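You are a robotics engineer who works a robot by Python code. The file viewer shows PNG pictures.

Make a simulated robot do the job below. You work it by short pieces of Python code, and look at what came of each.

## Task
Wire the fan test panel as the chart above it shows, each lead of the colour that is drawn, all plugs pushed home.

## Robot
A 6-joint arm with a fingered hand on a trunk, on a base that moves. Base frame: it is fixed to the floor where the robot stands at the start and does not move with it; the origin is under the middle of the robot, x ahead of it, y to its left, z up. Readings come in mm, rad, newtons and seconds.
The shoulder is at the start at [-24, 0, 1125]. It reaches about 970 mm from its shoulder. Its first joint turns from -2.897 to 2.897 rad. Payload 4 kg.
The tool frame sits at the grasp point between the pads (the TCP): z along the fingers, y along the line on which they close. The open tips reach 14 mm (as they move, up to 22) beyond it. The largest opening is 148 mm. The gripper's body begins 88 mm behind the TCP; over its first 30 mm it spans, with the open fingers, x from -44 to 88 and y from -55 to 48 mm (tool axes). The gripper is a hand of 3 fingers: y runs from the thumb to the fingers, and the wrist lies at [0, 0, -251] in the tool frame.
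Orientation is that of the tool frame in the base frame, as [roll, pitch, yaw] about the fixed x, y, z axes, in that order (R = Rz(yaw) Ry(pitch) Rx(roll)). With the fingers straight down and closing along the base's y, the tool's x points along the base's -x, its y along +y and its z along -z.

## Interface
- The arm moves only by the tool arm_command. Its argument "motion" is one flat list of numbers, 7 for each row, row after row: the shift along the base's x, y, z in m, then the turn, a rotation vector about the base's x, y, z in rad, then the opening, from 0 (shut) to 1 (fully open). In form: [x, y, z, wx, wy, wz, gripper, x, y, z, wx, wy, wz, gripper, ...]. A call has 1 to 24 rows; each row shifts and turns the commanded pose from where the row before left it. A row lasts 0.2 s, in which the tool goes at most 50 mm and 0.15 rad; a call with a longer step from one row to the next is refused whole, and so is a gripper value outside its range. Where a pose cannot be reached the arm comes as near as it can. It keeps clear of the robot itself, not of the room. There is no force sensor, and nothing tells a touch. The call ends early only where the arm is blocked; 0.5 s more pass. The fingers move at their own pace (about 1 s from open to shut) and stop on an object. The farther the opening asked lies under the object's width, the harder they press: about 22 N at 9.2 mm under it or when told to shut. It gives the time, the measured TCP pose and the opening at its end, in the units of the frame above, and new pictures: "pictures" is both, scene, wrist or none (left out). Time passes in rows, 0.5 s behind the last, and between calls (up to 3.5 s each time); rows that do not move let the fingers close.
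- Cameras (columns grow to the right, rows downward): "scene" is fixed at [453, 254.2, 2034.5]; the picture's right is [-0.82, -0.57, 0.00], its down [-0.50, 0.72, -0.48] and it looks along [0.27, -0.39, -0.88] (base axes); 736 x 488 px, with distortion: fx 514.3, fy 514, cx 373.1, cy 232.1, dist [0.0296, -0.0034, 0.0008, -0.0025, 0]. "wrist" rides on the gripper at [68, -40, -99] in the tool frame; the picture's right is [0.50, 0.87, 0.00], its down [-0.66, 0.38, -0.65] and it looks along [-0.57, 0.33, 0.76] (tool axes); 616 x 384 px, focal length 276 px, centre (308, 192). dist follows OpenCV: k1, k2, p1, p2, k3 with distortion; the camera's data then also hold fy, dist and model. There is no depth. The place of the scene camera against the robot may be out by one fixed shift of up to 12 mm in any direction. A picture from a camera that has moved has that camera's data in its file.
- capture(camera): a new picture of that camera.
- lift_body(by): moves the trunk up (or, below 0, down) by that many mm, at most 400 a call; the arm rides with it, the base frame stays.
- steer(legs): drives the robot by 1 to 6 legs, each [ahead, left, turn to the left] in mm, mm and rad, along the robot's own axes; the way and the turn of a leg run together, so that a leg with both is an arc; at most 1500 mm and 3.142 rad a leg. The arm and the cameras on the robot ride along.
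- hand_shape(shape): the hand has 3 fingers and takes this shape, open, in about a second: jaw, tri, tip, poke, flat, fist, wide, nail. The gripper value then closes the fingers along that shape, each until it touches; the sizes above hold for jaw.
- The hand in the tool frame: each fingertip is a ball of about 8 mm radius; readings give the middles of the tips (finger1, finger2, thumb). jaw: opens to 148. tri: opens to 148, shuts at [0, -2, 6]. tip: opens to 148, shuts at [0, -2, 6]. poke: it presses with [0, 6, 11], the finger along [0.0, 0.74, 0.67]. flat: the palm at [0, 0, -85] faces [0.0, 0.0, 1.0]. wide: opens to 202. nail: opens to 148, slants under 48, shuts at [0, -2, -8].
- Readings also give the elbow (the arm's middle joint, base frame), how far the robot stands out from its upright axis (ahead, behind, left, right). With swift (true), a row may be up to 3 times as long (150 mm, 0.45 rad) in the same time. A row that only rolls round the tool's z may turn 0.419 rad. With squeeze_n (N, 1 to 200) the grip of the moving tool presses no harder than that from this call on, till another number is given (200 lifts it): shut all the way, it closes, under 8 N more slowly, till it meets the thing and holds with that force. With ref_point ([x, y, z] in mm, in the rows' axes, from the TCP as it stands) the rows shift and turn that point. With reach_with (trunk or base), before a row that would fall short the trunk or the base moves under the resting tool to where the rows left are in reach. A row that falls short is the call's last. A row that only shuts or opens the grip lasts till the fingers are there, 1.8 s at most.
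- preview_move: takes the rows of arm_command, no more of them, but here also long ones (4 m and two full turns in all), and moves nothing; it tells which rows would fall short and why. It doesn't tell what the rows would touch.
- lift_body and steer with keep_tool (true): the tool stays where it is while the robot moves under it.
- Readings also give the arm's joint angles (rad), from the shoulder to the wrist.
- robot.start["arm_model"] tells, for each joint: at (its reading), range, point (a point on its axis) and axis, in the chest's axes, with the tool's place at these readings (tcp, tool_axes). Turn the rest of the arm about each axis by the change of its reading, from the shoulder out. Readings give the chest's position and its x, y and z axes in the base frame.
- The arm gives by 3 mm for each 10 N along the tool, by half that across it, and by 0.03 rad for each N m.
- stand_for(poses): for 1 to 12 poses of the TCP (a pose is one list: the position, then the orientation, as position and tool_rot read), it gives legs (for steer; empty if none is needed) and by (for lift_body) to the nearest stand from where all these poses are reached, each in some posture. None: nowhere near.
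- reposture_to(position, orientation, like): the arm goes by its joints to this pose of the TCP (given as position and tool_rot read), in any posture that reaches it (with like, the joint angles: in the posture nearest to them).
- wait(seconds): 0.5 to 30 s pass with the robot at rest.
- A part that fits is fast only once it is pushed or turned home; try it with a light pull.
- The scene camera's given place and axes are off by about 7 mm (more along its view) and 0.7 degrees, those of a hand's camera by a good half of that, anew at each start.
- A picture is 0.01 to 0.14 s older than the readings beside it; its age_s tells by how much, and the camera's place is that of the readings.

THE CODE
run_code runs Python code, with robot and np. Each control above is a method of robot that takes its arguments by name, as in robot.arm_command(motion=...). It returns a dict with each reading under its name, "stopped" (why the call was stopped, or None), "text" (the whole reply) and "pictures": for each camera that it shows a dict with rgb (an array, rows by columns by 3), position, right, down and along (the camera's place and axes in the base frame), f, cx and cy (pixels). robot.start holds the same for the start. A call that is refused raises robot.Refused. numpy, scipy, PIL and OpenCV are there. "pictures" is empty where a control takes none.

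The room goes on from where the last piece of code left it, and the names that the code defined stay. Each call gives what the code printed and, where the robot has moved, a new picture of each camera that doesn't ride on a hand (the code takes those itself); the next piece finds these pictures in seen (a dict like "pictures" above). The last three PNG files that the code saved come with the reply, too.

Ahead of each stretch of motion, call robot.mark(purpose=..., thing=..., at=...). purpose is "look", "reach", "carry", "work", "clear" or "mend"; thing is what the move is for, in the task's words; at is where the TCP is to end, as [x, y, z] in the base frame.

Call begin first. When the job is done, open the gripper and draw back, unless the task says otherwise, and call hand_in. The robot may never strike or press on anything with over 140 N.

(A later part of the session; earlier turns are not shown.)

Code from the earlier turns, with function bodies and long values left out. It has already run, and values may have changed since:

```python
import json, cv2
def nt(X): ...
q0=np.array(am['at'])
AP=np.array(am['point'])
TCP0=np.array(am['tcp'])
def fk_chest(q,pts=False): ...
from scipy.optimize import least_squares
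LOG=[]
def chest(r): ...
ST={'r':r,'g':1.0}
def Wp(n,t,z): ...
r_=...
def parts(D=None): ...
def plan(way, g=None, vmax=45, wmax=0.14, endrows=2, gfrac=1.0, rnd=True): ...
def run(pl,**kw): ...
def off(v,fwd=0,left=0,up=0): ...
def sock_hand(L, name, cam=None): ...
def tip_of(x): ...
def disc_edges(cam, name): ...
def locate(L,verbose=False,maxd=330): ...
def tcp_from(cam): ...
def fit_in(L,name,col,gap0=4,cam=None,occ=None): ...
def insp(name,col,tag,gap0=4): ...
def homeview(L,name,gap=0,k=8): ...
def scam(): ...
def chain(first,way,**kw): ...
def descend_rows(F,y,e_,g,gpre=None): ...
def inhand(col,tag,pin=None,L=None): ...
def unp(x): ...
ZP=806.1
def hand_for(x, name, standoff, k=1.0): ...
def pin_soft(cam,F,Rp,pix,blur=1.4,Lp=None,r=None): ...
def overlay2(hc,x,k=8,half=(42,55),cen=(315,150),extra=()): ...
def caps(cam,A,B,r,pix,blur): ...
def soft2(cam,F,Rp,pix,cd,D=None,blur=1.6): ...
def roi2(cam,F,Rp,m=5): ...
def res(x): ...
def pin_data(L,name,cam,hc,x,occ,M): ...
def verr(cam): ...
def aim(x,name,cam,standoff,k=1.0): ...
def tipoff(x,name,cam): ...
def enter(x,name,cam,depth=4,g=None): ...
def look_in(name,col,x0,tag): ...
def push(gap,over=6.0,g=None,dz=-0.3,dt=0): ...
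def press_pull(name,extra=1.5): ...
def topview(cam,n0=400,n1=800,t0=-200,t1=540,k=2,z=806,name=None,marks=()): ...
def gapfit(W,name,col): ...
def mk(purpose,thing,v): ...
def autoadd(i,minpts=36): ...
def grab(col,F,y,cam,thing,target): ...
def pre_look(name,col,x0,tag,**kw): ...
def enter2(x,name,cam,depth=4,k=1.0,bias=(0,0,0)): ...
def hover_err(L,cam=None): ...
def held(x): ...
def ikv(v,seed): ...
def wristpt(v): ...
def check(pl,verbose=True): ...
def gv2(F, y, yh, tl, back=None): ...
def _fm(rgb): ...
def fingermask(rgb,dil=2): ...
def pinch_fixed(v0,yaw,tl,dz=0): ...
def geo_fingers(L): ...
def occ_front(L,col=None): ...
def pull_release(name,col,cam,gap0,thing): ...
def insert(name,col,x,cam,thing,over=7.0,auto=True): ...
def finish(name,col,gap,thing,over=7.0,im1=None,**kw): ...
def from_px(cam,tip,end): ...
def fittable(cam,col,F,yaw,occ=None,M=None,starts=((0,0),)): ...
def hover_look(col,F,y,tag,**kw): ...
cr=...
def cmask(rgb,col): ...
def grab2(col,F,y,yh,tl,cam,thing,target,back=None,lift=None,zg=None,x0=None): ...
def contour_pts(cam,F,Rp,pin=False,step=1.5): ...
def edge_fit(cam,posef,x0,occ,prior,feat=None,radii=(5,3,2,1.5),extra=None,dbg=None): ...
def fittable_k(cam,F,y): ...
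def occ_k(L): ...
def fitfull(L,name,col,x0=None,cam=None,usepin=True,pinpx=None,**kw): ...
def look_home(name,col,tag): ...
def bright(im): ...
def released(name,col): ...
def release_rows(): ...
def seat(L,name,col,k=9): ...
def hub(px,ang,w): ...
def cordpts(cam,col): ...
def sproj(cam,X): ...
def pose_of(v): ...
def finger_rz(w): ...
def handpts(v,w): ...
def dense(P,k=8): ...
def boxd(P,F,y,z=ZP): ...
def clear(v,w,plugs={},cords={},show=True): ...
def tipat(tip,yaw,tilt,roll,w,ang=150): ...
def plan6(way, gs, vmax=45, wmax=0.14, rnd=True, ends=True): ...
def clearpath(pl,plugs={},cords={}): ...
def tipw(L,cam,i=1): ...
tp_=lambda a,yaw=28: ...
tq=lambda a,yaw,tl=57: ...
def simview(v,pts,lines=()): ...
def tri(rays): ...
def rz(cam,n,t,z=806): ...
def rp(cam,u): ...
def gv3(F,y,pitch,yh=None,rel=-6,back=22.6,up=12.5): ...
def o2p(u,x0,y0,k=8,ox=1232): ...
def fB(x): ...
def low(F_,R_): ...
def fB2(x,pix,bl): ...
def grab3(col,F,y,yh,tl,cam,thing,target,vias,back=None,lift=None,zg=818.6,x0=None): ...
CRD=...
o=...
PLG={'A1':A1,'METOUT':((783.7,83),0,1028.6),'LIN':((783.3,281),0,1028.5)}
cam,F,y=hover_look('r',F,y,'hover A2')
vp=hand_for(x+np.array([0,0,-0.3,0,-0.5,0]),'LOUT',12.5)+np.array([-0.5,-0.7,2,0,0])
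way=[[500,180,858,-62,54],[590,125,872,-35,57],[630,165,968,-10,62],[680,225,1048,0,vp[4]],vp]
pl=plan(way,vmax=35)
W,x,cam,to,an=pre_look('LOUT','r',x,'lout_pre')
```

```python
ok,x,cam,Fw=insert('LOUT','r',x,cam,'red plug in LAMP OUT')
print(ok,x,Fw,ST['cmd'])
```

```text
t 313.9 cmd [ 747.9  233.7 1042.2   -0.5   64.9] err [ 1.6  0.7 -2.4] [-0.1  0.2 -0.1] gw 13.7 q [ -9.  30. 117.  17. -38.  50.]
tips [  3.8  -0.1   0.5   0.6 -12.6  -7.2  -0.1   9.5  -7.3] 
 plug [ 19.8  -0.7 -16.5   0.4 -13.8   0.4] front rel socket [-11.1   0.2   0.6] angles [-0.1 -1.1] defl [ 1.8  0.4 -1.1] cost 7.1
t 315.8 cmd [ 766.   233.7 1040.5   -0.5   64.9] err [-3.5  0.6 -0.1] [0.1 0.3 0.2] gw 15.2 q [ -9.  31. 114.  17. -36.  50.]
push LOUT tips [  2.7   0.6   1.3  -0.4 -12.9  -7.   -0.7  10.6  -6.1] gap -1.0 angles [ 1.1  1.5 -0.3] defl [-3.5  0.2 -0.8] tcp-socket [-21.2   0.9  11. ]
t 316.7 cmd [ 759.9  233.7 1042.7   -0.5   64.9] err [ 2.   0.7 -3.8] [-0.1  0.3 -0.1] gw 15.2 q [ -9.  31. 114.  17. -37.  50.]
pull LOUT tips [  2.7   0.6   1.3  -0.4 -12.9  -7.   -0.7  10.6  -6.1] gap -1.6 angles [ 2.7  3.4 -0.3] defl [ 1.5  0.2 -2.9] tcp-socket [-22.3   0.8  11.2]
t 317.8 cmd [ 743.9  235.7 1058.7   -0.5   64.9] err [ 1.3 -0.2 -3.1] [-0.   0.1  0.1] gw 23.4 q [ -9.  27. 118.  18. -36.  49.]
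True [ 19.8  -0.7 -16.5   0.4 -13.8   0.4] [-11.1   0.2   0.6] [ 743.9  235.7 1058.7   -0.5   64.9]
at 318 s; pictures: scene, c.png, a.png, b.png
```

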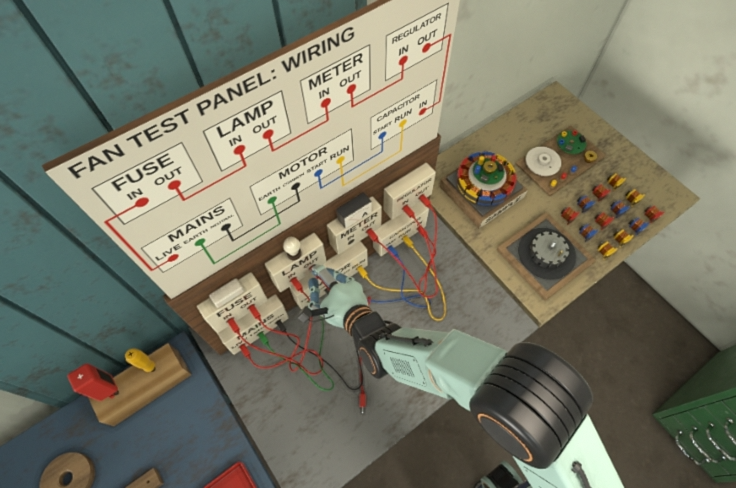

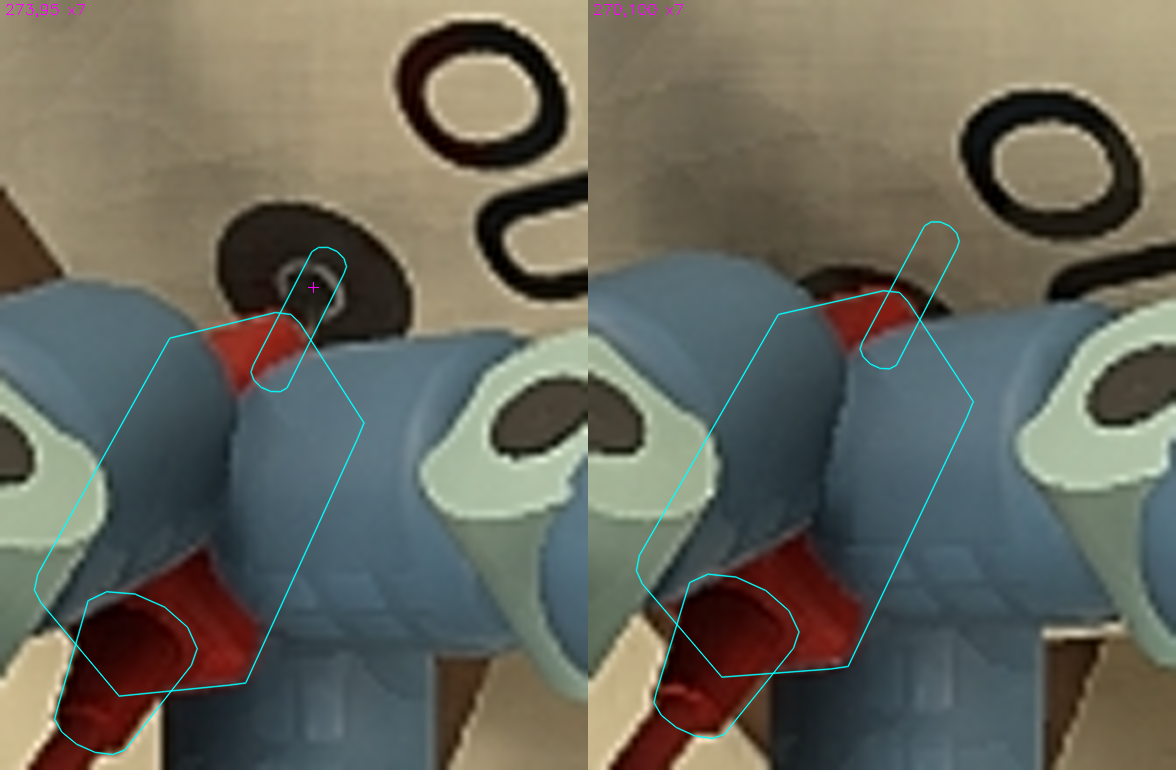

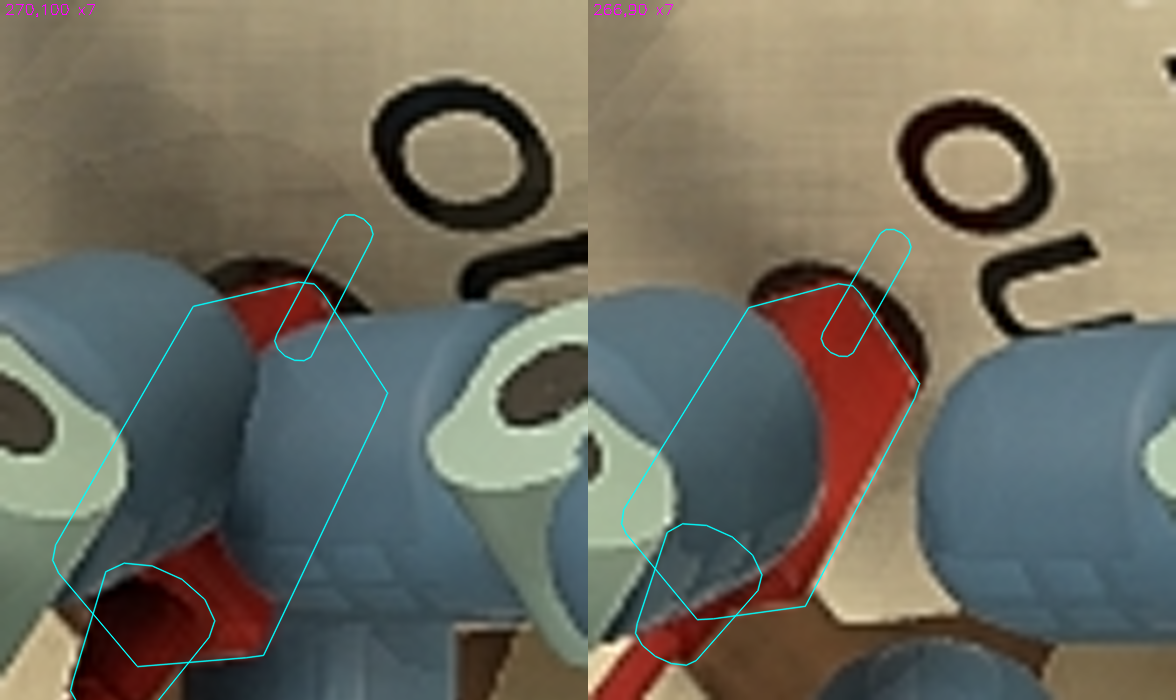

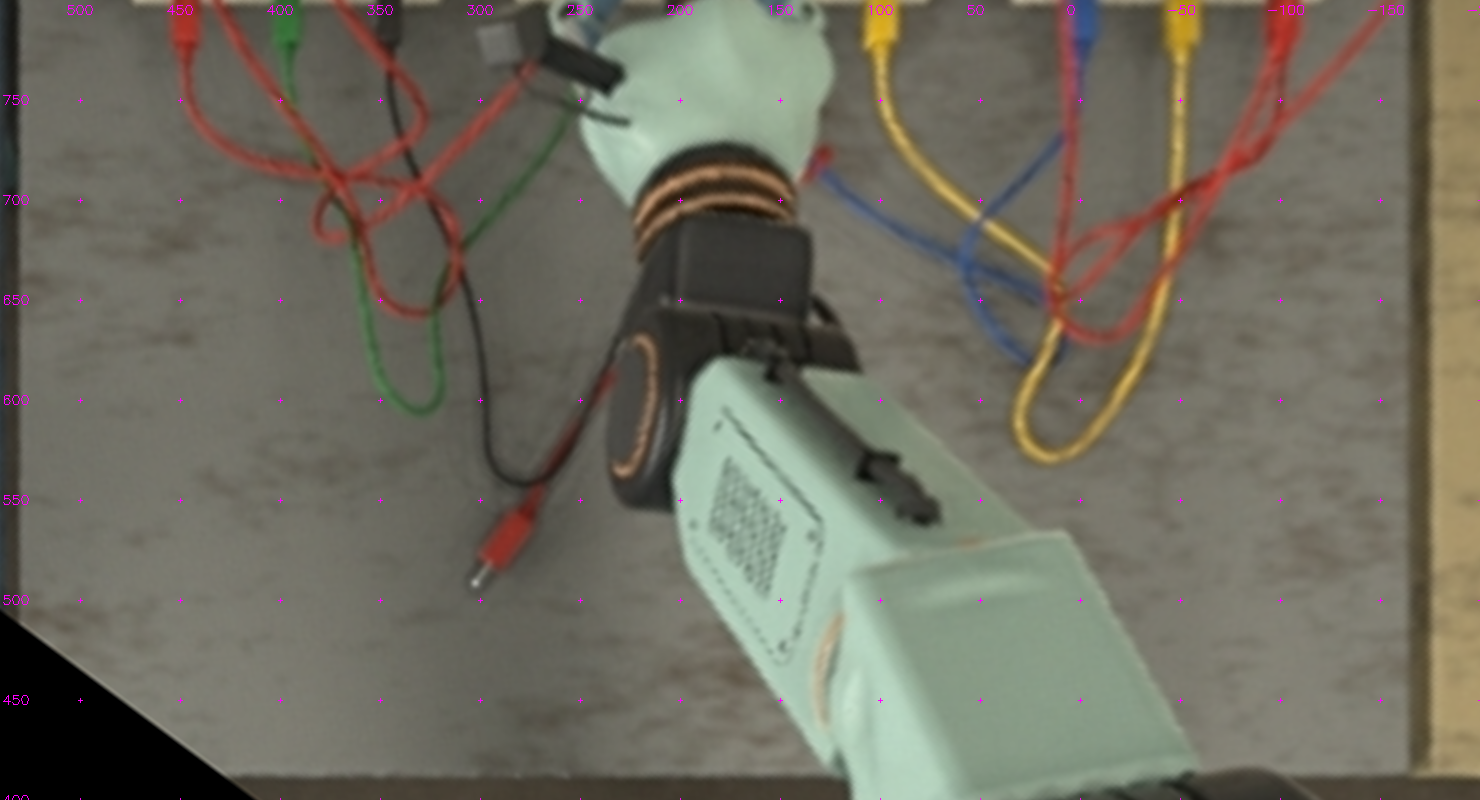

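```python
from PIL import Image
sc=scam()
print(type(sc), sc.keys() if isinstance(sc,dict) else dir(sc))
im=seen['scene']['rgb']
c=Image.fromarray(im[330:430,310:410]).resize((900,900),Image.BICUBIC); c.save('a.png')
w=robot.capture(camera='wrist')['pictures']['wrist']
Image.fromarray(w['rgb']).resize((1232,768),Image.BICUBIC).save('b.png')
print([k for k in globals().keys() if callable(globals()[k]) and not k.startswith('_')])
```

```text
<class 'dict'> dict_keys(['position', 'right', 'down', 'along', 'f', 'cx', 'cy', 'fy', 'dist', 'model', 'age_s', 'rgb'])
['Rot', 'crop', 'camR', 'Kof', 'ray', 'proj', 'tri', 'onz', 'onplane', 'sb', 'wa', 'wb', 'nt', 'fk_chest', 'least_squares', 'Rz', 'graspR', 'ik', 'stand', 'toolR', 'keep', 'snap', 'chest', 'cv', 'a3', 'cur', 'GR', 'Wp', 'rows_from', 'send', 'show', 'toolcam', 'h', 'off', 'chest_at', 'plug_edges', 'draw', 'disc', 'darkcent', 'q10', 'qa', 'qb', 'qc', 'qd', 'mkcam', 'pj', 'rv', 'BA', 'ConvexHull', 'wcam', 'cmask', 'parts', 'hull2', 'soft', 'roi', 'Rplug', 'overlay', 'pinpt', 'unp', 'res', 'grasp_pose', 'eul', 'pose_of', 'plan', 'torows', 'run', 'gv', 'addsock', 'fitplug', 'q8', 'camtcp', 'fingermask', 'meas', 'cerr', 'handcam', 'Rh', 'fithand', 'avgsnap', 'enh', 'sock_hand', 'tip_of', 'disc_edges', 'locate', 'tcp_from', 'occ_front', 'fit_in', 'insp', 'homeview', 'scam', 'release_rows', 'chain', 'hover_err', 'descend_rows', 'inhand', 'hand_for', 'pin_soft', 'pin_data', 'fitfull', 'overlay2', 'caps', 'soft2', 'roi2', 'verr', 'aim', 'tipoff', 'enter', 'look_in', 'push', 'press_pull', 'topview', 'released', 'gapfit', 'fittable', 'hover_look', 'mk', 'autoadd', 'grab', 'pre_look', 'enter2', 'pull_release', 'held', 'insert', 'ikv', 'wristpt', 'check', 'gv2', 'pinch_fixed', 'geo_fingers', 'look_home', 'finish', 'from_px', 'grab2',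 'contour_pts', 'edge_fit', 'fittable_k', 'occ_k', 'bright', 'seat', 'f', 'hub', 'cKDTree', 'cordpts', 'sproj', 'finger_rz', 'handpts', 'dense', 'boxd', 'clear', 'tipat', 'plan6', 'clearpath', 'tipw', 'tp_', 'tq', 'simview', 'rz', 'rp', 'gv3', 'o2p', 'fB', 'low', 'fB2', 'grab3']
at 318 s; pictures: a.png, b.png
```

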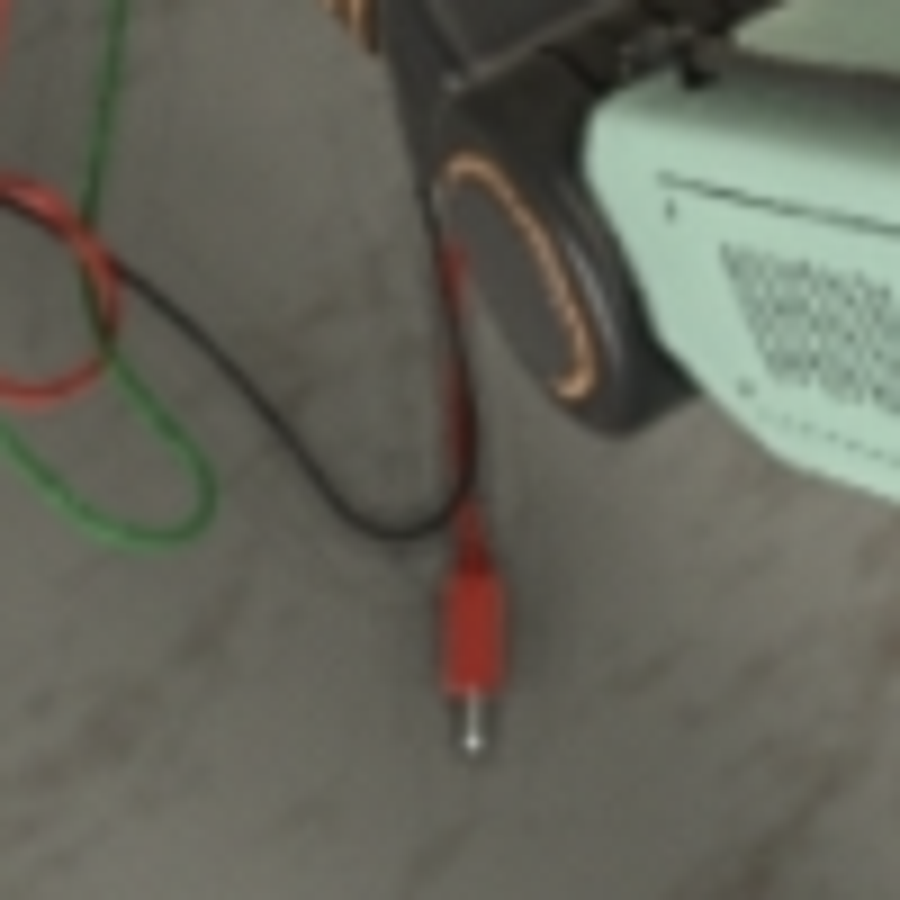

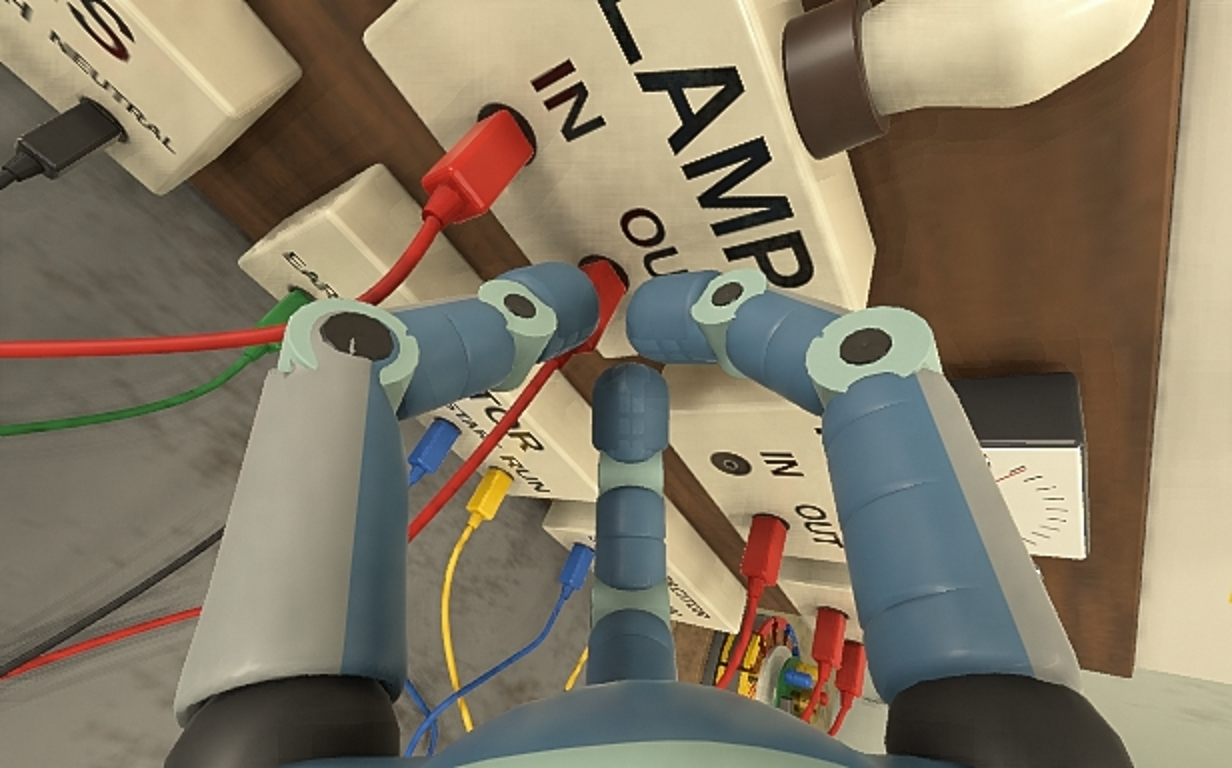

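```python
am=robot.start['arm_model']
print(am.keys() if isinstance(am,dict) else type(am))
js=am['joints'] if isinstance(am,dict) and 'joints' in am else None
print([np.round(np.degrees(j['range']),0) for j in js] if js else am)
print(nt(sc['position']))
print(ST['r'].keys())
print(CRD.keys(), PLG)
```

```text
dict_keys(['at', 'range', 'point', 'axis', 'slides', 'tcp', 'tool_axes'])
{'at': [-0.28641, -0.16266, 0.0, 1.85773, -0.03857, 1.31895, -1.27706], 'range': [[-2.86234, 2.86234], [-1.46608, 2.05949], [0.0, 0.0], [0.03491, 2.56563], [-2.86234, 2.86234], [-2.00713, 2.00713], [-3.00197, 3.00197]], 'point': [[30.0, 0.0, -167.5], [30.0, 0.0, 0.0], [12.6, -5.1, 110.8], [7.8, -6.5, 375.6], [117.6, 25.8, 399.6], [341.3, 91.7, 370.5], [350.6, 91.7, 301.1]], 'axis': [[0.0, 0.0, -1.0], [-0.2825, 0.9593, 0.0], [0.0, 0.0, 0.0], [-0.2825, 0.9593, 0.0], [0.9519, 0.2803, -0.1241], [-0.2869, 0.9572, -0.0383], [0.1326, 0.0, -0.9912]], 'slides': [False, False, False, False, False, False, False], 'tcp': [374.6, 91.7, 122.0], 'tool_axes': [[-0.9912, 0.0001, -0.1326], [0.0001, 1.0, 0.0], [0.1326, 0.0, -0.9912]]}
[ 340.2  394.  2038.2]
dict_keys(['stopped', 'text', 't', 'position', 'tool_rot', 'grip_width', 'shape', 'fingertips', 'joint angles', 'elbow', "joints allow a turn about the tool's z of", 'trunk travel left (down, up)', 'robot x, y, heading', 'stands out', 'chest position', 'chest axes', 'pictures'])
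dict_keys(['green', 'black', 'met']) {'A1': ((508, 234.5), -85), 'METOUT': ((783.7, 83), 0, 1028.6), 'LIN': ((783.3, 281), 0, 1028.5)}
at 318 s; pictures: none, as the robot has not moved
```

```python
r_=fittable(sc,'r',Wp(520,294,ZP),143)
print(r_)
print(ST['r']['joint angles'], np.degrees(ST['r']['joint angles']))
q0=np.array(ST['r']['joint angles'])
o=ikv(ST['cmd'],q0); print(o)
```

```text
Traceback (most recent call last):
  File "code170", line 1, in <module>
    r_=fittable(sc,'r',Wp(520,294,ZP),143)
  File "code77", line 10, in fittable
    pix=roi2(cam,*P_(x),[12,7,5,4][it]);pix=pix[occ[pix[:,1],pix[:,0]]==0];mm=(cv2.GaussianBlur(M,(0,0),bl/3.5) if it<2 else M)[pix[:,1],pix[:,0]];x0=x.copy()
  File "code52", line 10, in roi2
    ps=parts();P_=np.r_[ps[0],ps[1]];q,H=hull2(cam,F,Rp,P_);lo=np.maximum(q.min(0)-m-1,0).astype(int);hi=np.minimum(q.max(0)+m+2,[616,384]).astype(int)
                                         ~~~~~^^^^^^^^^^^^^
  File "code20", line 29, in hull2
    q=pj(cam['position'],cam['R'],F+P@Rp.T);return q,ConvexHull(q)
                         ~~~^^^^^
KeyError: 'R'
at 318 s; pictures: none, as the robot has not moved
```

```python
def sray(u):
    K=np.array([[sc['f'],0,sc['cx']],[0,sc['fy'],sc['cy']],[0,0,1]])
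    p=cv2.undistortPoints(np.array([[u]],float),K,np.array(sc['dist'],float))[0,0]
    d=p[0]*np.array(sc['right'])+p[1]*np.array(sc['down'])+np.array(sc['along'])
    return np.array(sc['position'],float),d/np.linalg.norm(d)
def sz(u,z):
    o,d=sray(u); return nt(o+d*(z-o[2])/d[2])
cp=lambda a,b:(310+a/9-0.5,330+b/9-0.5)
for nm,(a,b) in dict(tip=(472,750),front=(473,692),rear=(473,575),relief=(468,505),cord=(455,400),cord2=(455,250)).items():
    print(nm,np.round(sz(cp(a,b),806),1))
q0=np.array(ST['r']['joint angles']); print(np.degrees(q0))
o=ikv(ST['cmd'],q0); print(o)
```

```text
tip [507.4 303.8 806. ]
front [518.6 295.5 806. ]
rear [542.  278.7 806. ]
relief [557.  269.5 806. ]
cord [580.8 256.7 806. ]
cord2 [612.8 233.8 806. ]
[ -9.3  27.4   0.  117.6  18.3 -36.5  49.2]
Traceback (most recent call last):
  File "code171", line 12, in <module>
    o=ikv(ST['cmd'],q0); print(o)
  File "code67", line 3, in ikv
    def ikv(v,seed): return ik(*pose_of(v),c,cr,seed)
                            ~~^^^^^^^^^^^^^^^^^^^^^^^
  File "code6", line 11, in ik
    pc=Cr.T@(p-Cp);Rc=Cr.T@R
       ~~~~^^~~~~~
ValueError: matmul: Input operand 1 has a mismatch in its core dimension 0, with gufunc signature (n?,k),(k,m?)->(n?,m?) (size 900 is different from 3)
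at 318 s; pictures: none, as the robot has not moved
```

```python
import types,dis
def gl(code):
    s=set(i.argval for i in dis.get_instructions(code) if i.opname=='LOAD_GLOBAL')
    for k_ in code.co_consts:
        if isinstance(k_,types.CodeType): s|=gl(k_)
    return s
mine={'c','w','im','js','am','o','q0','cp','sz','sray','nm','a','b','r_','f','f_','way','sc','gl'}
for k_,v_ in list(globals().items()):
    if isinstance(v_,types.FunctionType) and v_.__globals__ is globals():
        u_=gl(v_.__code__)&mine
        if u_: print(k_,u_)
print(chest(ST['r']), cr)
```

```text
fk_chest {'q0'}
ikv {'c'}
sray {'sc'}
sz {'sray'}
gl {'gl'}
(array([ 106.7,  125.8, 1153.8]), array([[ 0.9,  0.3,  0.1],
       [-0.3,  1. , -0. ],
       [-0.1,  0. ,  1. ]])) [[ 0.9  0.3  0.1]
 [-0.3  1.  -0. ]
 [-0.1  0.   1. ]]
at 318 s; pictures: none, as the robot has not moved
```

```python
dis.dis(fk_chest)
c,cr_=chest(ST['r']); print(np.abs(cr_-cr).max())
```

```text
19           RESUME                   0

 20           LOAD_GLOBAL              0 (np)
              LOAD_ATTR                3 (eye + NULL|self)
              LOAD_CONST               1 (3)
              CALL                     1
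              STORE_FAST               2 (R)
              LOAD_GLOBAL              0 (np)
              LOAD_ATTR                5 (zeros + NULL|self)
              LOAD_CONST               1 (3)
              CALL                     1
              STORE_FAST               3 (t)
              BUILD_LIST               0
              STORE_FAST               4 (P)

 21           LOAD_GLOBAL              7 (range + NULL)
              LOAD_CONST               2 (7)
              CALL                     1
              GET_ITER
      L1:     FOR_ITER               169 (to L3)
              STORE_FAST               5 (i)

 22           LOAD_FAST                4 (P)
              LOAD_ATTR                9 (append + NULL|self)
              LOAD_FAST                2 (R)
              LOAD_GLOBAL             10 (AP)
              LOAD_FAST                5 (i)
              BINARY_SUBSCR
              BINARY_OP                4 (@)
              LOAD_FAST                3 (t)
              BINARY_OP                0 (+)
              CALL                     1
              POP_TOP

 23           LOAD_FAST                5 (i)
              LOAD_CONST               3 (2)
              COMPARE_OP              88 (bool(==))
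              POP_JUMP_IF_FALSE        2 (to L2)
              JUMP_BACKWARD           41 (to L1)

 24   L2:     LOAD_GLOBAL             12 (Rot)
              LOAD_ATTR               15 (from_rotvec + NULL|self)
              LOAD_GLOBAL             16 (AA)
              LOAD_FAST                5 (i)
              BINARY_SUBSCR
              LOAD_GLOBAL              0 (np)
              LOAD_ATTR               18 (linalg)
              LOAD_ATTR               21 (norm + NULL|self)
              LOAD_GLOBAL             16 (AA)
              LOAD_FAST                5 (i)
              BINARY_SUBSCR
              CALL                     1
              BINARY_OP               11 (/)
              LOAD_FAST_LOAD_FAST      5 (q, i)
              BINARY_SUBSCR
              LOAD_GLOBAL             22 (q0)
              LOAD_FAST                5 (i)
              BINARY_SUBSCR
              BINARY_OP               10 (-)
              BINARY_OP                5 (*)
              CALL                     1
              LOAD_ATTR               25 (as_matrix + NULL|self)
              CALL                     0
              STORE_FAST               6 (Ri)

 25           LOAD_FAST                2 (R)
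              LOAD_GLOBAL             10 (AP)
              LOAD_FAST                5 (i)
              BINARY_SUBSCR
              LOAD_FAST                6 (Ri)
              LOAD_GLOBAL             10 (AP)
              LOAD_FAST                5 (i)
              BINARY_SUBSCR
              BINARY_OP                4 (@)
              BINARY_OP               10 (-)
              BINARY_OP                4 (@)
              LOAD_FAST                3 (t)
              BINARY_OP                0 (+)
              STORE_FAST_LOAD_FAST    50 (t, R)
              LOAD_FAST                6 (Ri)
              BINARY_OP                4 (@)
              STORE_FAST               2 (R)
              JUMP_BACKWARD          171 (to L1)

 21   L3:     END_FOR
              POP_TOP

 26           LOAD_FAST                1 (pts)
              TO_BOOL
              POP_JUMP_IF_FALSE       41 (to L4)
              LOAD_FAST                2 (R)
              LOAD_GLOBAL             26 (TCP0)
              BINARY_OP                4 (@)
              LOAD_FAST                3 (t)
              BINARY_OP                0 (+)
              LOAD_FAST                2 (R)
              LOAD_GLOBAL             28 (TR0)
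              BINARY_OP                4 (@)
              LOAD_GLOBAL              0 (np)
              LOAD_ATTR               31 (array + NULL|self)
              LOAD_FAST                4 (P)
              CALL                     1
              BUILD_TUPLE              3
              RETURN_VALUE

 27   L4:     LOAD_FAST                2 (R)
              LOAD_GLOBAL             26 (TCP0)
              BINARY_OP                4 (@)
              LOAD_FAST                3 (t)
              BINARY_OP                0 (+)
              LOAD_FAST                2 (R)
              LOAD_GLOBAL             28 (TR0)
              BINARY_OP                4 (@)
              BUILD_TUPLE              2
              RETURN_VALUE
4.949609037913083e-05
at 318 s; pictures: none, as the robot has not moved
```

```python
q0=np.array(robot.start['arm_model']['at'])
qn=np.array(ST['r']['joint angles'])
p_,R_=fk_chest(qn); print(c+cr@p_, ST['r']['position'])
print(ikv(ST['cmd'],qn))
F1=Wp(518.6,295.5,ZP); y1=144.4
def tryik(v):
    out=[]
    for s4 in (-150,-90,-20,60,150):
        for s5 in (-70,70):
            for s6 in (-120,0,120):
                s=qn.copy(); s[4]=np.radians(s4); s[5]=np.radians(s5); s[6]=np.radians(s6)
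                r=ikv(v,s); q=np.degrees(r[0])
                if np.max(np.abs(r[1]))<1 and not any(np.abs(q-k).max()<2 for k in out): out.append(q)
    return out
for tl in (52,42,35):
    v=gv2(F1,y1,y1,tl); print(tl,v,wristpt(v))
    for q in tryik(v): print('   ',np.round(q))
```

```text
[ 782.2  -23.4 1053.7] [781.2, -24.1, 1055.6]
(array([-0.2,  0.5,  0. ,  2.1,  0.3, -0.6,  0.9]), np.float64(1.5819600914737908e-11))
52 [536.9 282.4 818.8 144.4  52. ] [697.8 167.2 973.3]
    [   1.   67.    0.   70. -152.  -84.   81.]
    [  1.  67.   0.  70.  28.  84. -99.]
42 [535.6 283.4 818.8 144.4  42. ] [ 672.1  185.6 1005.3]
    [  -1.   60.    0.   80. -154.  -71.   82.]
    [ -1.  60.   0.  80.  26.  71. -98.]
35 [534.6 284.  818.8 144.4  35. ] [ 651.7  200.2 1024.4]
    [  -3.   56.    0.   86. -156.  -63.   83.]
    [ -3.  56.   0.  86.  24.  63. -97.]
at 318 s; pictures: none, as the robot has not moved
```

```python
print(type(LOG), len(LOG), list(LOG.keys())[-8:] if isinstance(LOG,dict) else None)
img_=seen['scene']['rgb']
Image.fromarray(img_[255:425,280:450]).resize((1020,1020),Image.BICUBIC).save('a.png')
k_=list(LOG.keys())[-1]; print(k_, LOG[k_].keys())
```

```text
<class 'list'> 170 None
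Traceback (most recent call last):
  File "code175", line 4, in <module>
    k_=list(LOG.keys())[-1]; print(k_, LOG[k_].keys())
            ^^^^^^^^
AttributeError: 'list' object has no attribute 'keys'
at 318 s; pictures: a.png
```

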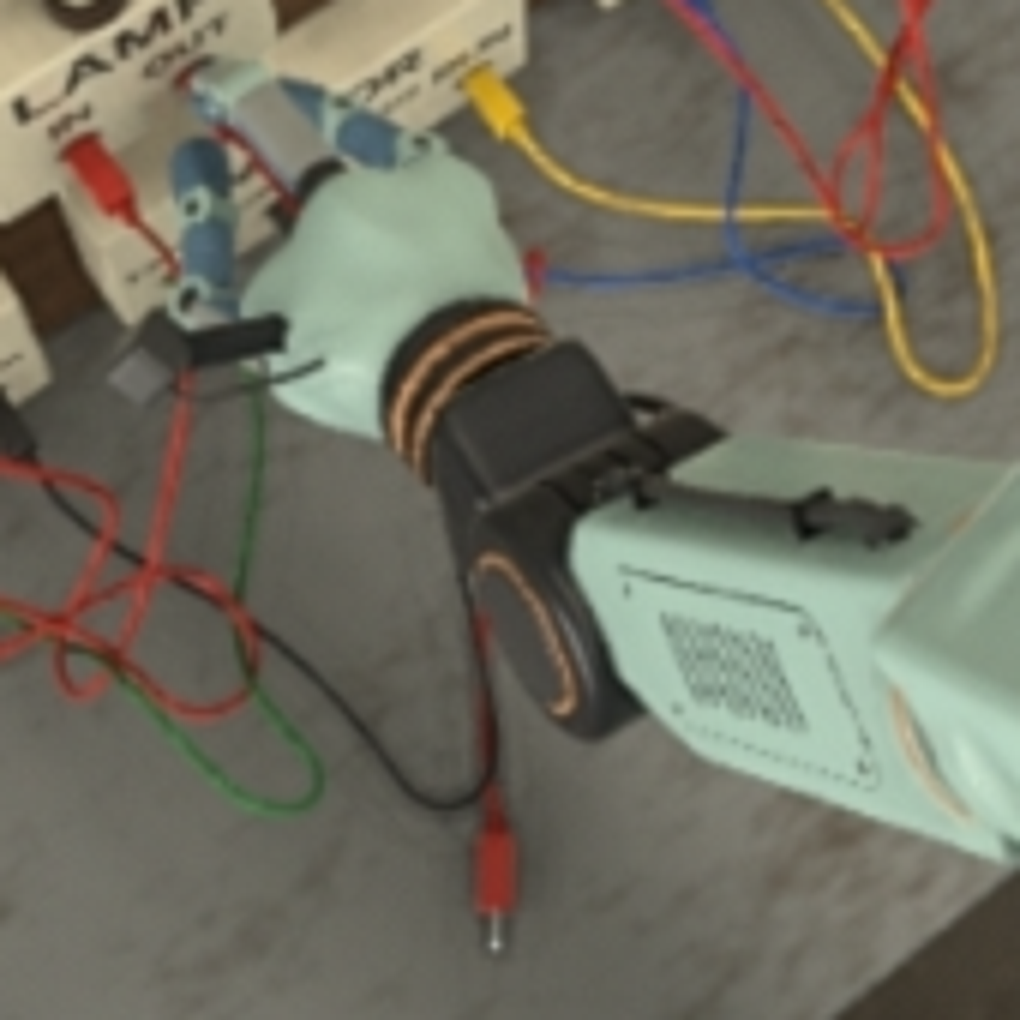

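```python
hp=handpts(gv2(F1,y1,y1,52),25)
print(type(hp))
if isinstance(hp,dict):
    for k_,v_ in hp.items(): print(k_, np.shape(v_[0]) if isinstance(v_,tuple) else np.shape(v_), v_[1] if isinstance(v_,tuple) else '')
else:
    print(len(hp)); print(hp[0]); print([ (e[0],np.shape(e[1]),e[2] if len(e)>2 else None) for e in hp][:20])
for k_,v_ in CRD.items(): print(k_, np.round(np.array(v_)[::8]))
print(AP, TCP0)
print(type(LOG[-1]), LOG[-1][0] if isinstance(LOG[-1],tuple) else LOG[-1].keys())
```

```text
<class 'dict'>
f1 (24, 3) [ 8.2  8.3  8.4  8.5  8.5  8.6  8.7  8.8  8.8  9.   9.3  9.5  9.8 10.  10.3 10.5 10.5 10.7 10.9 11.1 11.4 11.6 11.8 12. ]
f2 (24, 3) [ 8.2  8.3  8.4  8.5  8.5  8.6  8.7  8.8  8.8  9.   9.3  9.5  9.8 10.  10.3 10.5 10.5 10.7 10.9 11.1 11.4 11.6 11.8 12. ]
th (24, 3) [ 8.2  8.3  8.4  8.5  8.5  8.6  8.7  8.8  8.8  9.   9.3  9.5  9.8 10.  10.3 10.5 10.5 10.7 10.9 11.1 11.4 11.6 11.8 12. ]
palm (1, 3) [50.]
cam (1, 3) [22.]
wr (1, 3) [60.]
green [[680. 362. 895.]
 [620. 357. 915.]
 [580. 350. 926.]
 [570. 336. 927.]
 [578. 322. 915.]
 [620. 322. 880.]]
black [[660. 312. 845.]
 [600. 298. 825.]
 [565. 294. 818.]
 [556. 279. 817.]
 [565. 263. 818.]
 [620. 238. 830.]]
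met [[ 745.   83. 1028.]
 [ 725.   80. 1018.]
 [ 700.   70.  980.]]
[[  30.     0.  -167.5]
 [  30.     0.     0. ]
 [  12.6   -5.1  110.8]
 [   7.8   -6.5  375.6]
 [ 117.6   25.8  399.6]
 [ 341.3   91.7  370.5]
 [ 350.6   91.7  301.1]] [374.6  91.7 122. ]
<class 'dict'> dict_keys(['position', 'right', 'down', 'along', 'f', 'cx', 'cy', 'age_s', 'rgb', 'tp', 'tR', 'tag', 'tips', 'q', 'gw'])
at 318 s; pictures: none, as the robot has not moved
```

```python
wc=robot.capture(camera='wrist')['pictures']['wrist']
def wray(w_,u):
    d=(u[0]-w_['cx'])/w_['f']*np.array(w_['right'])+(u[1]-w_['cy'])/w_['f']*np.array(w_['down'])+np.array(w_['along'])
    return np.array(w_['position'],float),d/np.linalg.norm(d)
def ntray(od):
    o_,d_=od; o2=nt(o_); return o2, nt(o_+d_*100)/100-o2/100
rays=[ntray(wray(wc,(a_/2,b_/2))) for a_,b_ in [(530,397),(480,457),(440,503),(412,533),(200,612),(100,640),(5,672)]]
cp2=lambda a_,b_:(280+a_/6-0.5,255+b_/6-0.5)
rays+=[ntray(sray(cp2(a_,b_))) for a_,b_ in [(245,150),(290,205),(535,268),(532,290),(484,625),(484,720)]]
Np=22;L_=420
P0=np.array([[738,233,1028.5],[700,215,1000],[680,175,940],[690,148,890],[680,165,830],[640,210,805],[612,234,803],[557,269.5,805]])
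s_=np.r_[0,np.cumsum(np.linalg.norm(np.diff(P0,axis=0),axis=1))]
Pi=np.c_[[np.interp(np.linspace(0,s_[-1],Np),s_,P0[:,k]) for k in range(3)]].T
def cres(z_,L_):
    P=z_.reshape(-1,3); ds=L_/(Np-1)
    Pe=np.r_[[P[0]+[ds,0,0]],P,[P[-1]+ds*np.array([-0.81,0.58,0])]]
    r=[(np.linalg.norm(np.diff(P,axis=0),axis=1)-ds)*2,(Pe[2:]-2*Pe[1:-1]+Pe[:-2]).ravel()*0.25,(P[0]-P0[0])*3,(P[-1]-P0[-1])*3,np.minimum(P[:,2]-802,0)*2]
    D=np.concatenate([np.linspace(P[i],P[i+1],10,endpoint=False) for i in range(Np-1)])
    for o_,d_ in rays:
        e=D-o_; e=e-np.outer(e@d_,d_); r.append([np.linalg.norm(e,axis=1).min()])
    return np.concatenate(r)
for L_ in (390,420,450):
    so=least_squares(cres,Pi.ravel(),args=(L_,),max_nfev=60)
    P=so.x.reshape(-1,3); print(L_,round(so.cost,1),np.round(so.fun[-len(rays):],1)); print(np.round(P[::2]).astype(int).tolist())
    if L_==420: CRD['redA']=dense(P,3)
PLG={k:v for k,v in PLG.items() if k!='A1'}; PLG['LOUT']=((783.5,233),0,1028.6)
for yh in (144,134,124):
    for tl in (52,46,40):
        v=gv2(F1,y1,yh,tl); print(yh,tl,np.round(wristpt(v)),end=' '); clear(v,25,PLG,CRD)
```

```text
390 50.3 [0.5 0.3 0.3 0.5 0.4 0.2 0.5 8.1 0.3 0.6 0.3 0.4 0.7]
[[739, 233, 1029], [709, 228, 1009], [695, 208, 980], [691, 181, 956], [689, 158, 927], [684, 157, 891], [676, 174, 859], [659, 197, 835], [634, 218, 819], [604, 240, 810], [573, 261, 806]]
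420 52.2 [0.6 0.4 0.7 0.6 0.1 0.2 0.5 8.2 0.6 0.2 0.1 0.3 0.5]
[[739, 233, 1029], [702, 231, 1012], [681, 211, 986], [678, 183, 957], [685, 159, 926], [690, 151, 888], [684, 162, 850], [665, 185, 824], [638, 211, 811], [608, 237, 807], [575, 260, 805]]
450 55.1 [0.4 0.2 0.1 0.4 0.4 0.4 0.5 8.  0.2 0.1 0.2 0.6 0.3]
[[739, 233, 1029], [702, 229, 1009], [681, 207, 980], [680, 177, 949], [691, 153, 916], [700, 143, 875], [694, 151, 834], [670, 174, 809], [641, 204, 802], [611, 235, 803], [576, 259, 805]]
144 52 [697. 166. 973.] {'bench': (-0.8, 'f2'), 'panel': (26.6, 'wr'), 'METOUT': (48.2, 'wr'), 'LIN': (72.4, 'wr'), 'LOUT': (37.2, 'wr'), 'green': (39.5, 'palm'), 'black': (-6.0, 'f2'), 'met': (33.4, 'wr'), 'redA': (-32.0, 'wr')}
144 46 [682. 177. 993.] {'bench': (-0.5, 'th'), 'panel': (41.4, 'wr'), 'METOUT': (57.8, 'wr'), 'LIN': (65.4, 'wr'), 'LOUT': (33.2, 'wr'), 'green': (34.4, 'palm'), 'black': (-8.2, 'f2'), 'met': (44.4, 'wr'), 'redA': (-32.0, 'wr')}
144 40 [ 666.  189. 1011.] {'bench': (-0.2, 'f2'), 'panel': (57.8, 'wr'), 'METOUT': (74.3, 'wr'), 'LIN': (64.4, 'wr'), 'LOUT': (37.9, 'wr'), 'green': (28.8, 'palm'), 'black': (-8.9, 'f2'), 'met': (61.2, 'wr'), 'redA': (-24.9, 'wr')}
134 52 [674. 140. 973.] {'bench': (-0.8, 'f2'), 'panel': (49.3, 'wr'), 'METOUT': (47.5, 'wr'), 'LIN': (104.3, 'wr'), 'LOUT': (68.2, 'wr'), 'green': (51.4, 'palm'), 'black': (-3.4, 'f2'), 'met': (12.9, 'wr'), 'redA': (-18.5, 'wr')}
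134 46 [662. 153. 993.] {'bench': (-0.5, 'th'), 'panel': (61.9, 'wr'), 'METOUT': (57.2, 'wr'), 'LIN': (95.9, 'wr'), 'LOUT': (62.5, 'wr'), 'green': (45.0, 'palm'), 'black': (-4.9, 'f2'), 'met': (30.2, 'wr'), 'redA': (-12.6, 'wr')}
134 40 [ 648.  168. 1011.] {'bench': (-0.2, 'f2'), 'panel': (76.0, 'wr'), 'METOUT': (73.9, 'wr'), 'LIN': (92.0, 'wr'), 'LOUT': (63.3, 'wr'), 'green': (38.1, 'palm'), 'black': (-6.6, 'f2'), 'met': (51.8, 'wr'), 'redA': (-4.3, 'wr')}
124 52 [648. 118. 973.] {'bench': (-0.8, 'f2'), 'panel': (76.0, 'wr'), 'METOUT': (62.1, 'wr'), 'LIN': (135.8, 'wr'), 'LOUT': (100.4, 'wr'), 'green': (52.9, 'f1'), 'black': (-2.8, 'f2'), 'met': (8.9, 'wr'), 'redA': (6.8, 'wr')}
124 46 [637. 134. 993.] {'bench': (-0.5, 'th'), 'panel': (86.3, 'wr'), 'METOUT': (69.6, 'wr'), 'LIN': (126.0, 'wr'), 'LOUT': (93.1, 'wr'), 'green': (51.4, 'f1'), 'black': (-4.0, 'f2'), 'met': (28.2, 'wr'), 'redA': (8.6, 'f2')}
124 40 [ 626.  150. 1011.] {'bench': (-0.2, 'f2'), 'panel': (97.6, 'wr'), 'METOUT': (83.6, 'wr'), 'LIN': (119.6, 'wr'), 'LOUT': (90.6, 'wr'), 'green': (46.1, 'palm'), 'black': (-5.3, 'f2'), 'met': (51.5, 'wr'), 'redA': (9.1, 'f2')}
at 318 s; pictures: none, as the robot has not moved
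```

```python
print([e['tag'] for e in LOG[-10:]])
for e in LOG[-7:]:
    print(e['tag'], np.round(np.array(list(e['tips'].values()) if isinstance(e['tips'],dict) else e['tips']),1).tolist(), e['gw'], np.round(nt(e['tp']),1))
print(ST['r']['fingertips'], ST['r']['shape'])
for tl in (52,46,42):
    v=gv2(F1,0,0,tl); hp=handpts(v,14.5)
    print(tl, np.round(v-np.r_[nt(F1),0,0],1), {k:np.round(hp[k][0][0]-nt(F1),1).tolist() for k in ('f1','f2','th')})
print([np.round(p.min(0),1).tolist()+np.round(p.max(0),1).tolist() for p in parts()])
```

```text
['pull METOUT', 'released METOUT', 'hover A2', 'closed', 'lift', 'lout_pre', 'in LOUT', 'push LOUT', 'pull LOUT', 'released LOUT']
closed [[5.3, 2.6, 2.3], [-11.2, 8.2, 3.7], [-0.3, -11.1, 4.4]] 15.3 [470.7 252.  816.6]
lift [[2.5, 1.0, 1.2], [-10.5, 9.7, 5.8], [-0.3, -11.1, 4.4]] 14.3 [468.2 253.3 838.9]
lout_pre [[2.7, -0.2, 0.3], [-10.9, 8.2, 4.9], [-0.3, -11.1, 4.4]] 14.6 [ 736.   233.8 1038.9]
in LOUT [[2.3, 1.4, 2.7], [-10.9, 8.2, 4.9], [-0.3, -11.1, 4.4]] 13.7 [ 749.5  234.4 1039.8]
push LOUT [[2.6, 0.8, 1.3], [-11.5, 8.3, 4.0], [0.8, -11.8, 3.2]] 15.2 [ 762.5  234.3 1040.4]
pull LOUT [[2.6, 0.8, 1.3], [-11.5, 8.3, 4.0], [0.8, -11.8, 3.2]] 15.2 [ 761.9  234.4 1038.9]
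released LOUT [[11.1, 6.3, 2.9], [-14.8, 9.6, 4.9], [-0.1, -16.9, 4.6]] 23.4 [ 745.3  235.5 1055.6]
[[11.1, 6.3, 2.9], [-14.8, 9.6, 4.9], [-0.1, -16.9, 4.6]] jaw
52 [-22.6   0.   12.7   0.   52. ] {'f1': [-8.4, 0.0, 21.0], 'f2': [-22.5, -13.2, 3.0], 'th': [-22.5, 13.2, 3.0]}
46 [-21.5   0.   12.7   0.   46. ] {'f1': [-6.6, 0.0, 19.5], 'f2': [-22.5, -13.2, 3.0], 'th': [-22.5, 13.2, 3.0]}
42 [-20.9   0.   12.7   0.   42. ] {'f1': [-5.5, 0.0, 18.4], 'f2': [-22.5, -13.2, 3.1], 'th': [-22.5, 13.2, 3.1]}
[[-28.0, -6.5, -6.5, -0.0, 6.5, 6.5], [-35.8, -4.3, -4.3, -27.0, 4.3, 4.3], [0.0, -1.6, -1.6, 14.0, 1.6, 1.6]]
at 318 s; pictures: none, as the robot has not moved
```

```python
yh1=131;tl1=44
vg=gv2(F1,y1,yh1,tl1,back=21.0); vh=off(vg,-3,5,28)
print(vg,vh,wristpt(vg),wristpt(vh)); clear(vg,25,PLG,CRD); clear(vh,25,PLG,CRD)
way=[[695,238,1078,6,64],[610,258,1040,55,59],[548,270,950,102,50],[529,276,885,124,45],vh]
pl=plan(way,g=25/148,vmax=46)
check(pl); clearpath(pl,PLG,CRD)
for e in pl: print(np.round(e[0],0), np.round(wristpt(e[0])))
```

```text
[534.8 284.3 818.8 131.   44. ] [532.9 278.8 846.8 131.   44. ] [649.1 152.7 999.4] [ 647.3  147.2 1027.4]
{'bench': (-0.4, 'th'), 'panel': (74.5, 'wr'), 'METOUT': (66.0, 'wr'), 'LIN': (103.1, 'wr'), 'LOUT': (71.4, 'wr'), 'green': (44.6, 'palm'), 'black': (-5.7, 'f2'), 'met': (36.8, 'wr'), 'redA': (-3.3, 'wr')}
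{'bench': (27.6, 'th'), 'panel': (76.3, 'wr'), 'METOUT': (62.8, 'wr'), 'LIN': (106.9, 'wr'), 'LOUT': (74.1, 'wr'), 'green': (46.5, 'f2'), 'black': (10.7, 'f2'), 'met': (39.2, 'wr'), 'redA': (18.9, 'wr')}
rows 18 max ik err 0.0 wrist n 708 cam n 646 q min [  -8.   19.   88. -146.  -68.   53.] max [ 13.  55. 130.  11. -36.  94.] max step [ 4.  5.  5. 17.  3.  9.]
{'bench': (27.6, 'th', 17), 'panel': (25.6, 'f1', 0), 'METOUT': (62.8, 'wr', 17), 'LIN': (23.5, 'th', 0), 'LOUT': (17.0, 'f2', 0), 'green': (39.6, 'f2', 14), 'black': (10.7, 'f2', 17), 'met': (39.2, 'wr', 17), 'redA': (15.8, 'f2', 0)}
[ 719.  237. 1068.    3.   64.] [ 493.  225. 1177.]
[ 691.  240. 1071.   11.   64.] [ 471.  197. 1183.]
[ 674.  243. 1067.   19.   63.] [ 463.  171. 1182.]
[ 659.  246. 1062.   27.   62.] [ 461.  147. 1180.]
[ 646.  250. 1056.   35.   61.] [ 465.  125. 1177.]
[ 632.  253. 1048.   42.   60.] [ 472.  106. 1173.]
[ 620.  255. 1039.   50.   59.] [ 482.   90. 1168.]
[ 608.  258. 1029.   58.   58.] [ 495.   77. 1162.]
[ 596.  261. 1017.   66.   57.] [ 511.   69. 1155.]
[ 586.  263. 1004.   74.   55.] [ 527.   64. 1147.]
[575. 265. 989.  81.  54.] [ 545.   64. 1137.]
[565. 267. 974.  89.  52.] [ 562.   68. 1127.]
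[556. 269. 958.  97.  51.] [ 579.   75. 1116.]
[547. 271. 940. 105.  49.] [ 595.   87. 1103.]
[539. 273. 919. 112.  48.] [ 610.  101. 1088.]
[533. 275. 895. 120.  46.] [ 623.  119. 1070.]
[531. 278. 864. 128.  44.] [ 639.  139. 1043.]
[533. 279. 847. 131.  44.] [ 647.  147. 1027.]
at 318 s; pictures: none, as the robot has not moved
```

```python
mk('reach','second plug of the red lead from LAMP OUT',vg)
run(pl)
cam,F,y=hover_look('r',F1,y1,'hover A1')
print(nt(F),y)
topview(scam(),name='b.png')
```

```text
t 321.9 cmd [532.9 278.8 846.8 131.   44. ] err [ 1.6  1.1 -2.5] [-0.  -0.1  0.2] gw 25.4 q [   2.   56.   87. -146.  -69.   85.]
plug [516.9 296.  806.1] 144.7 rms 0.262
[516.9 296.  806.1] 144.67096428974642
at 322 s; pictures: scene, a.png, b.png
```

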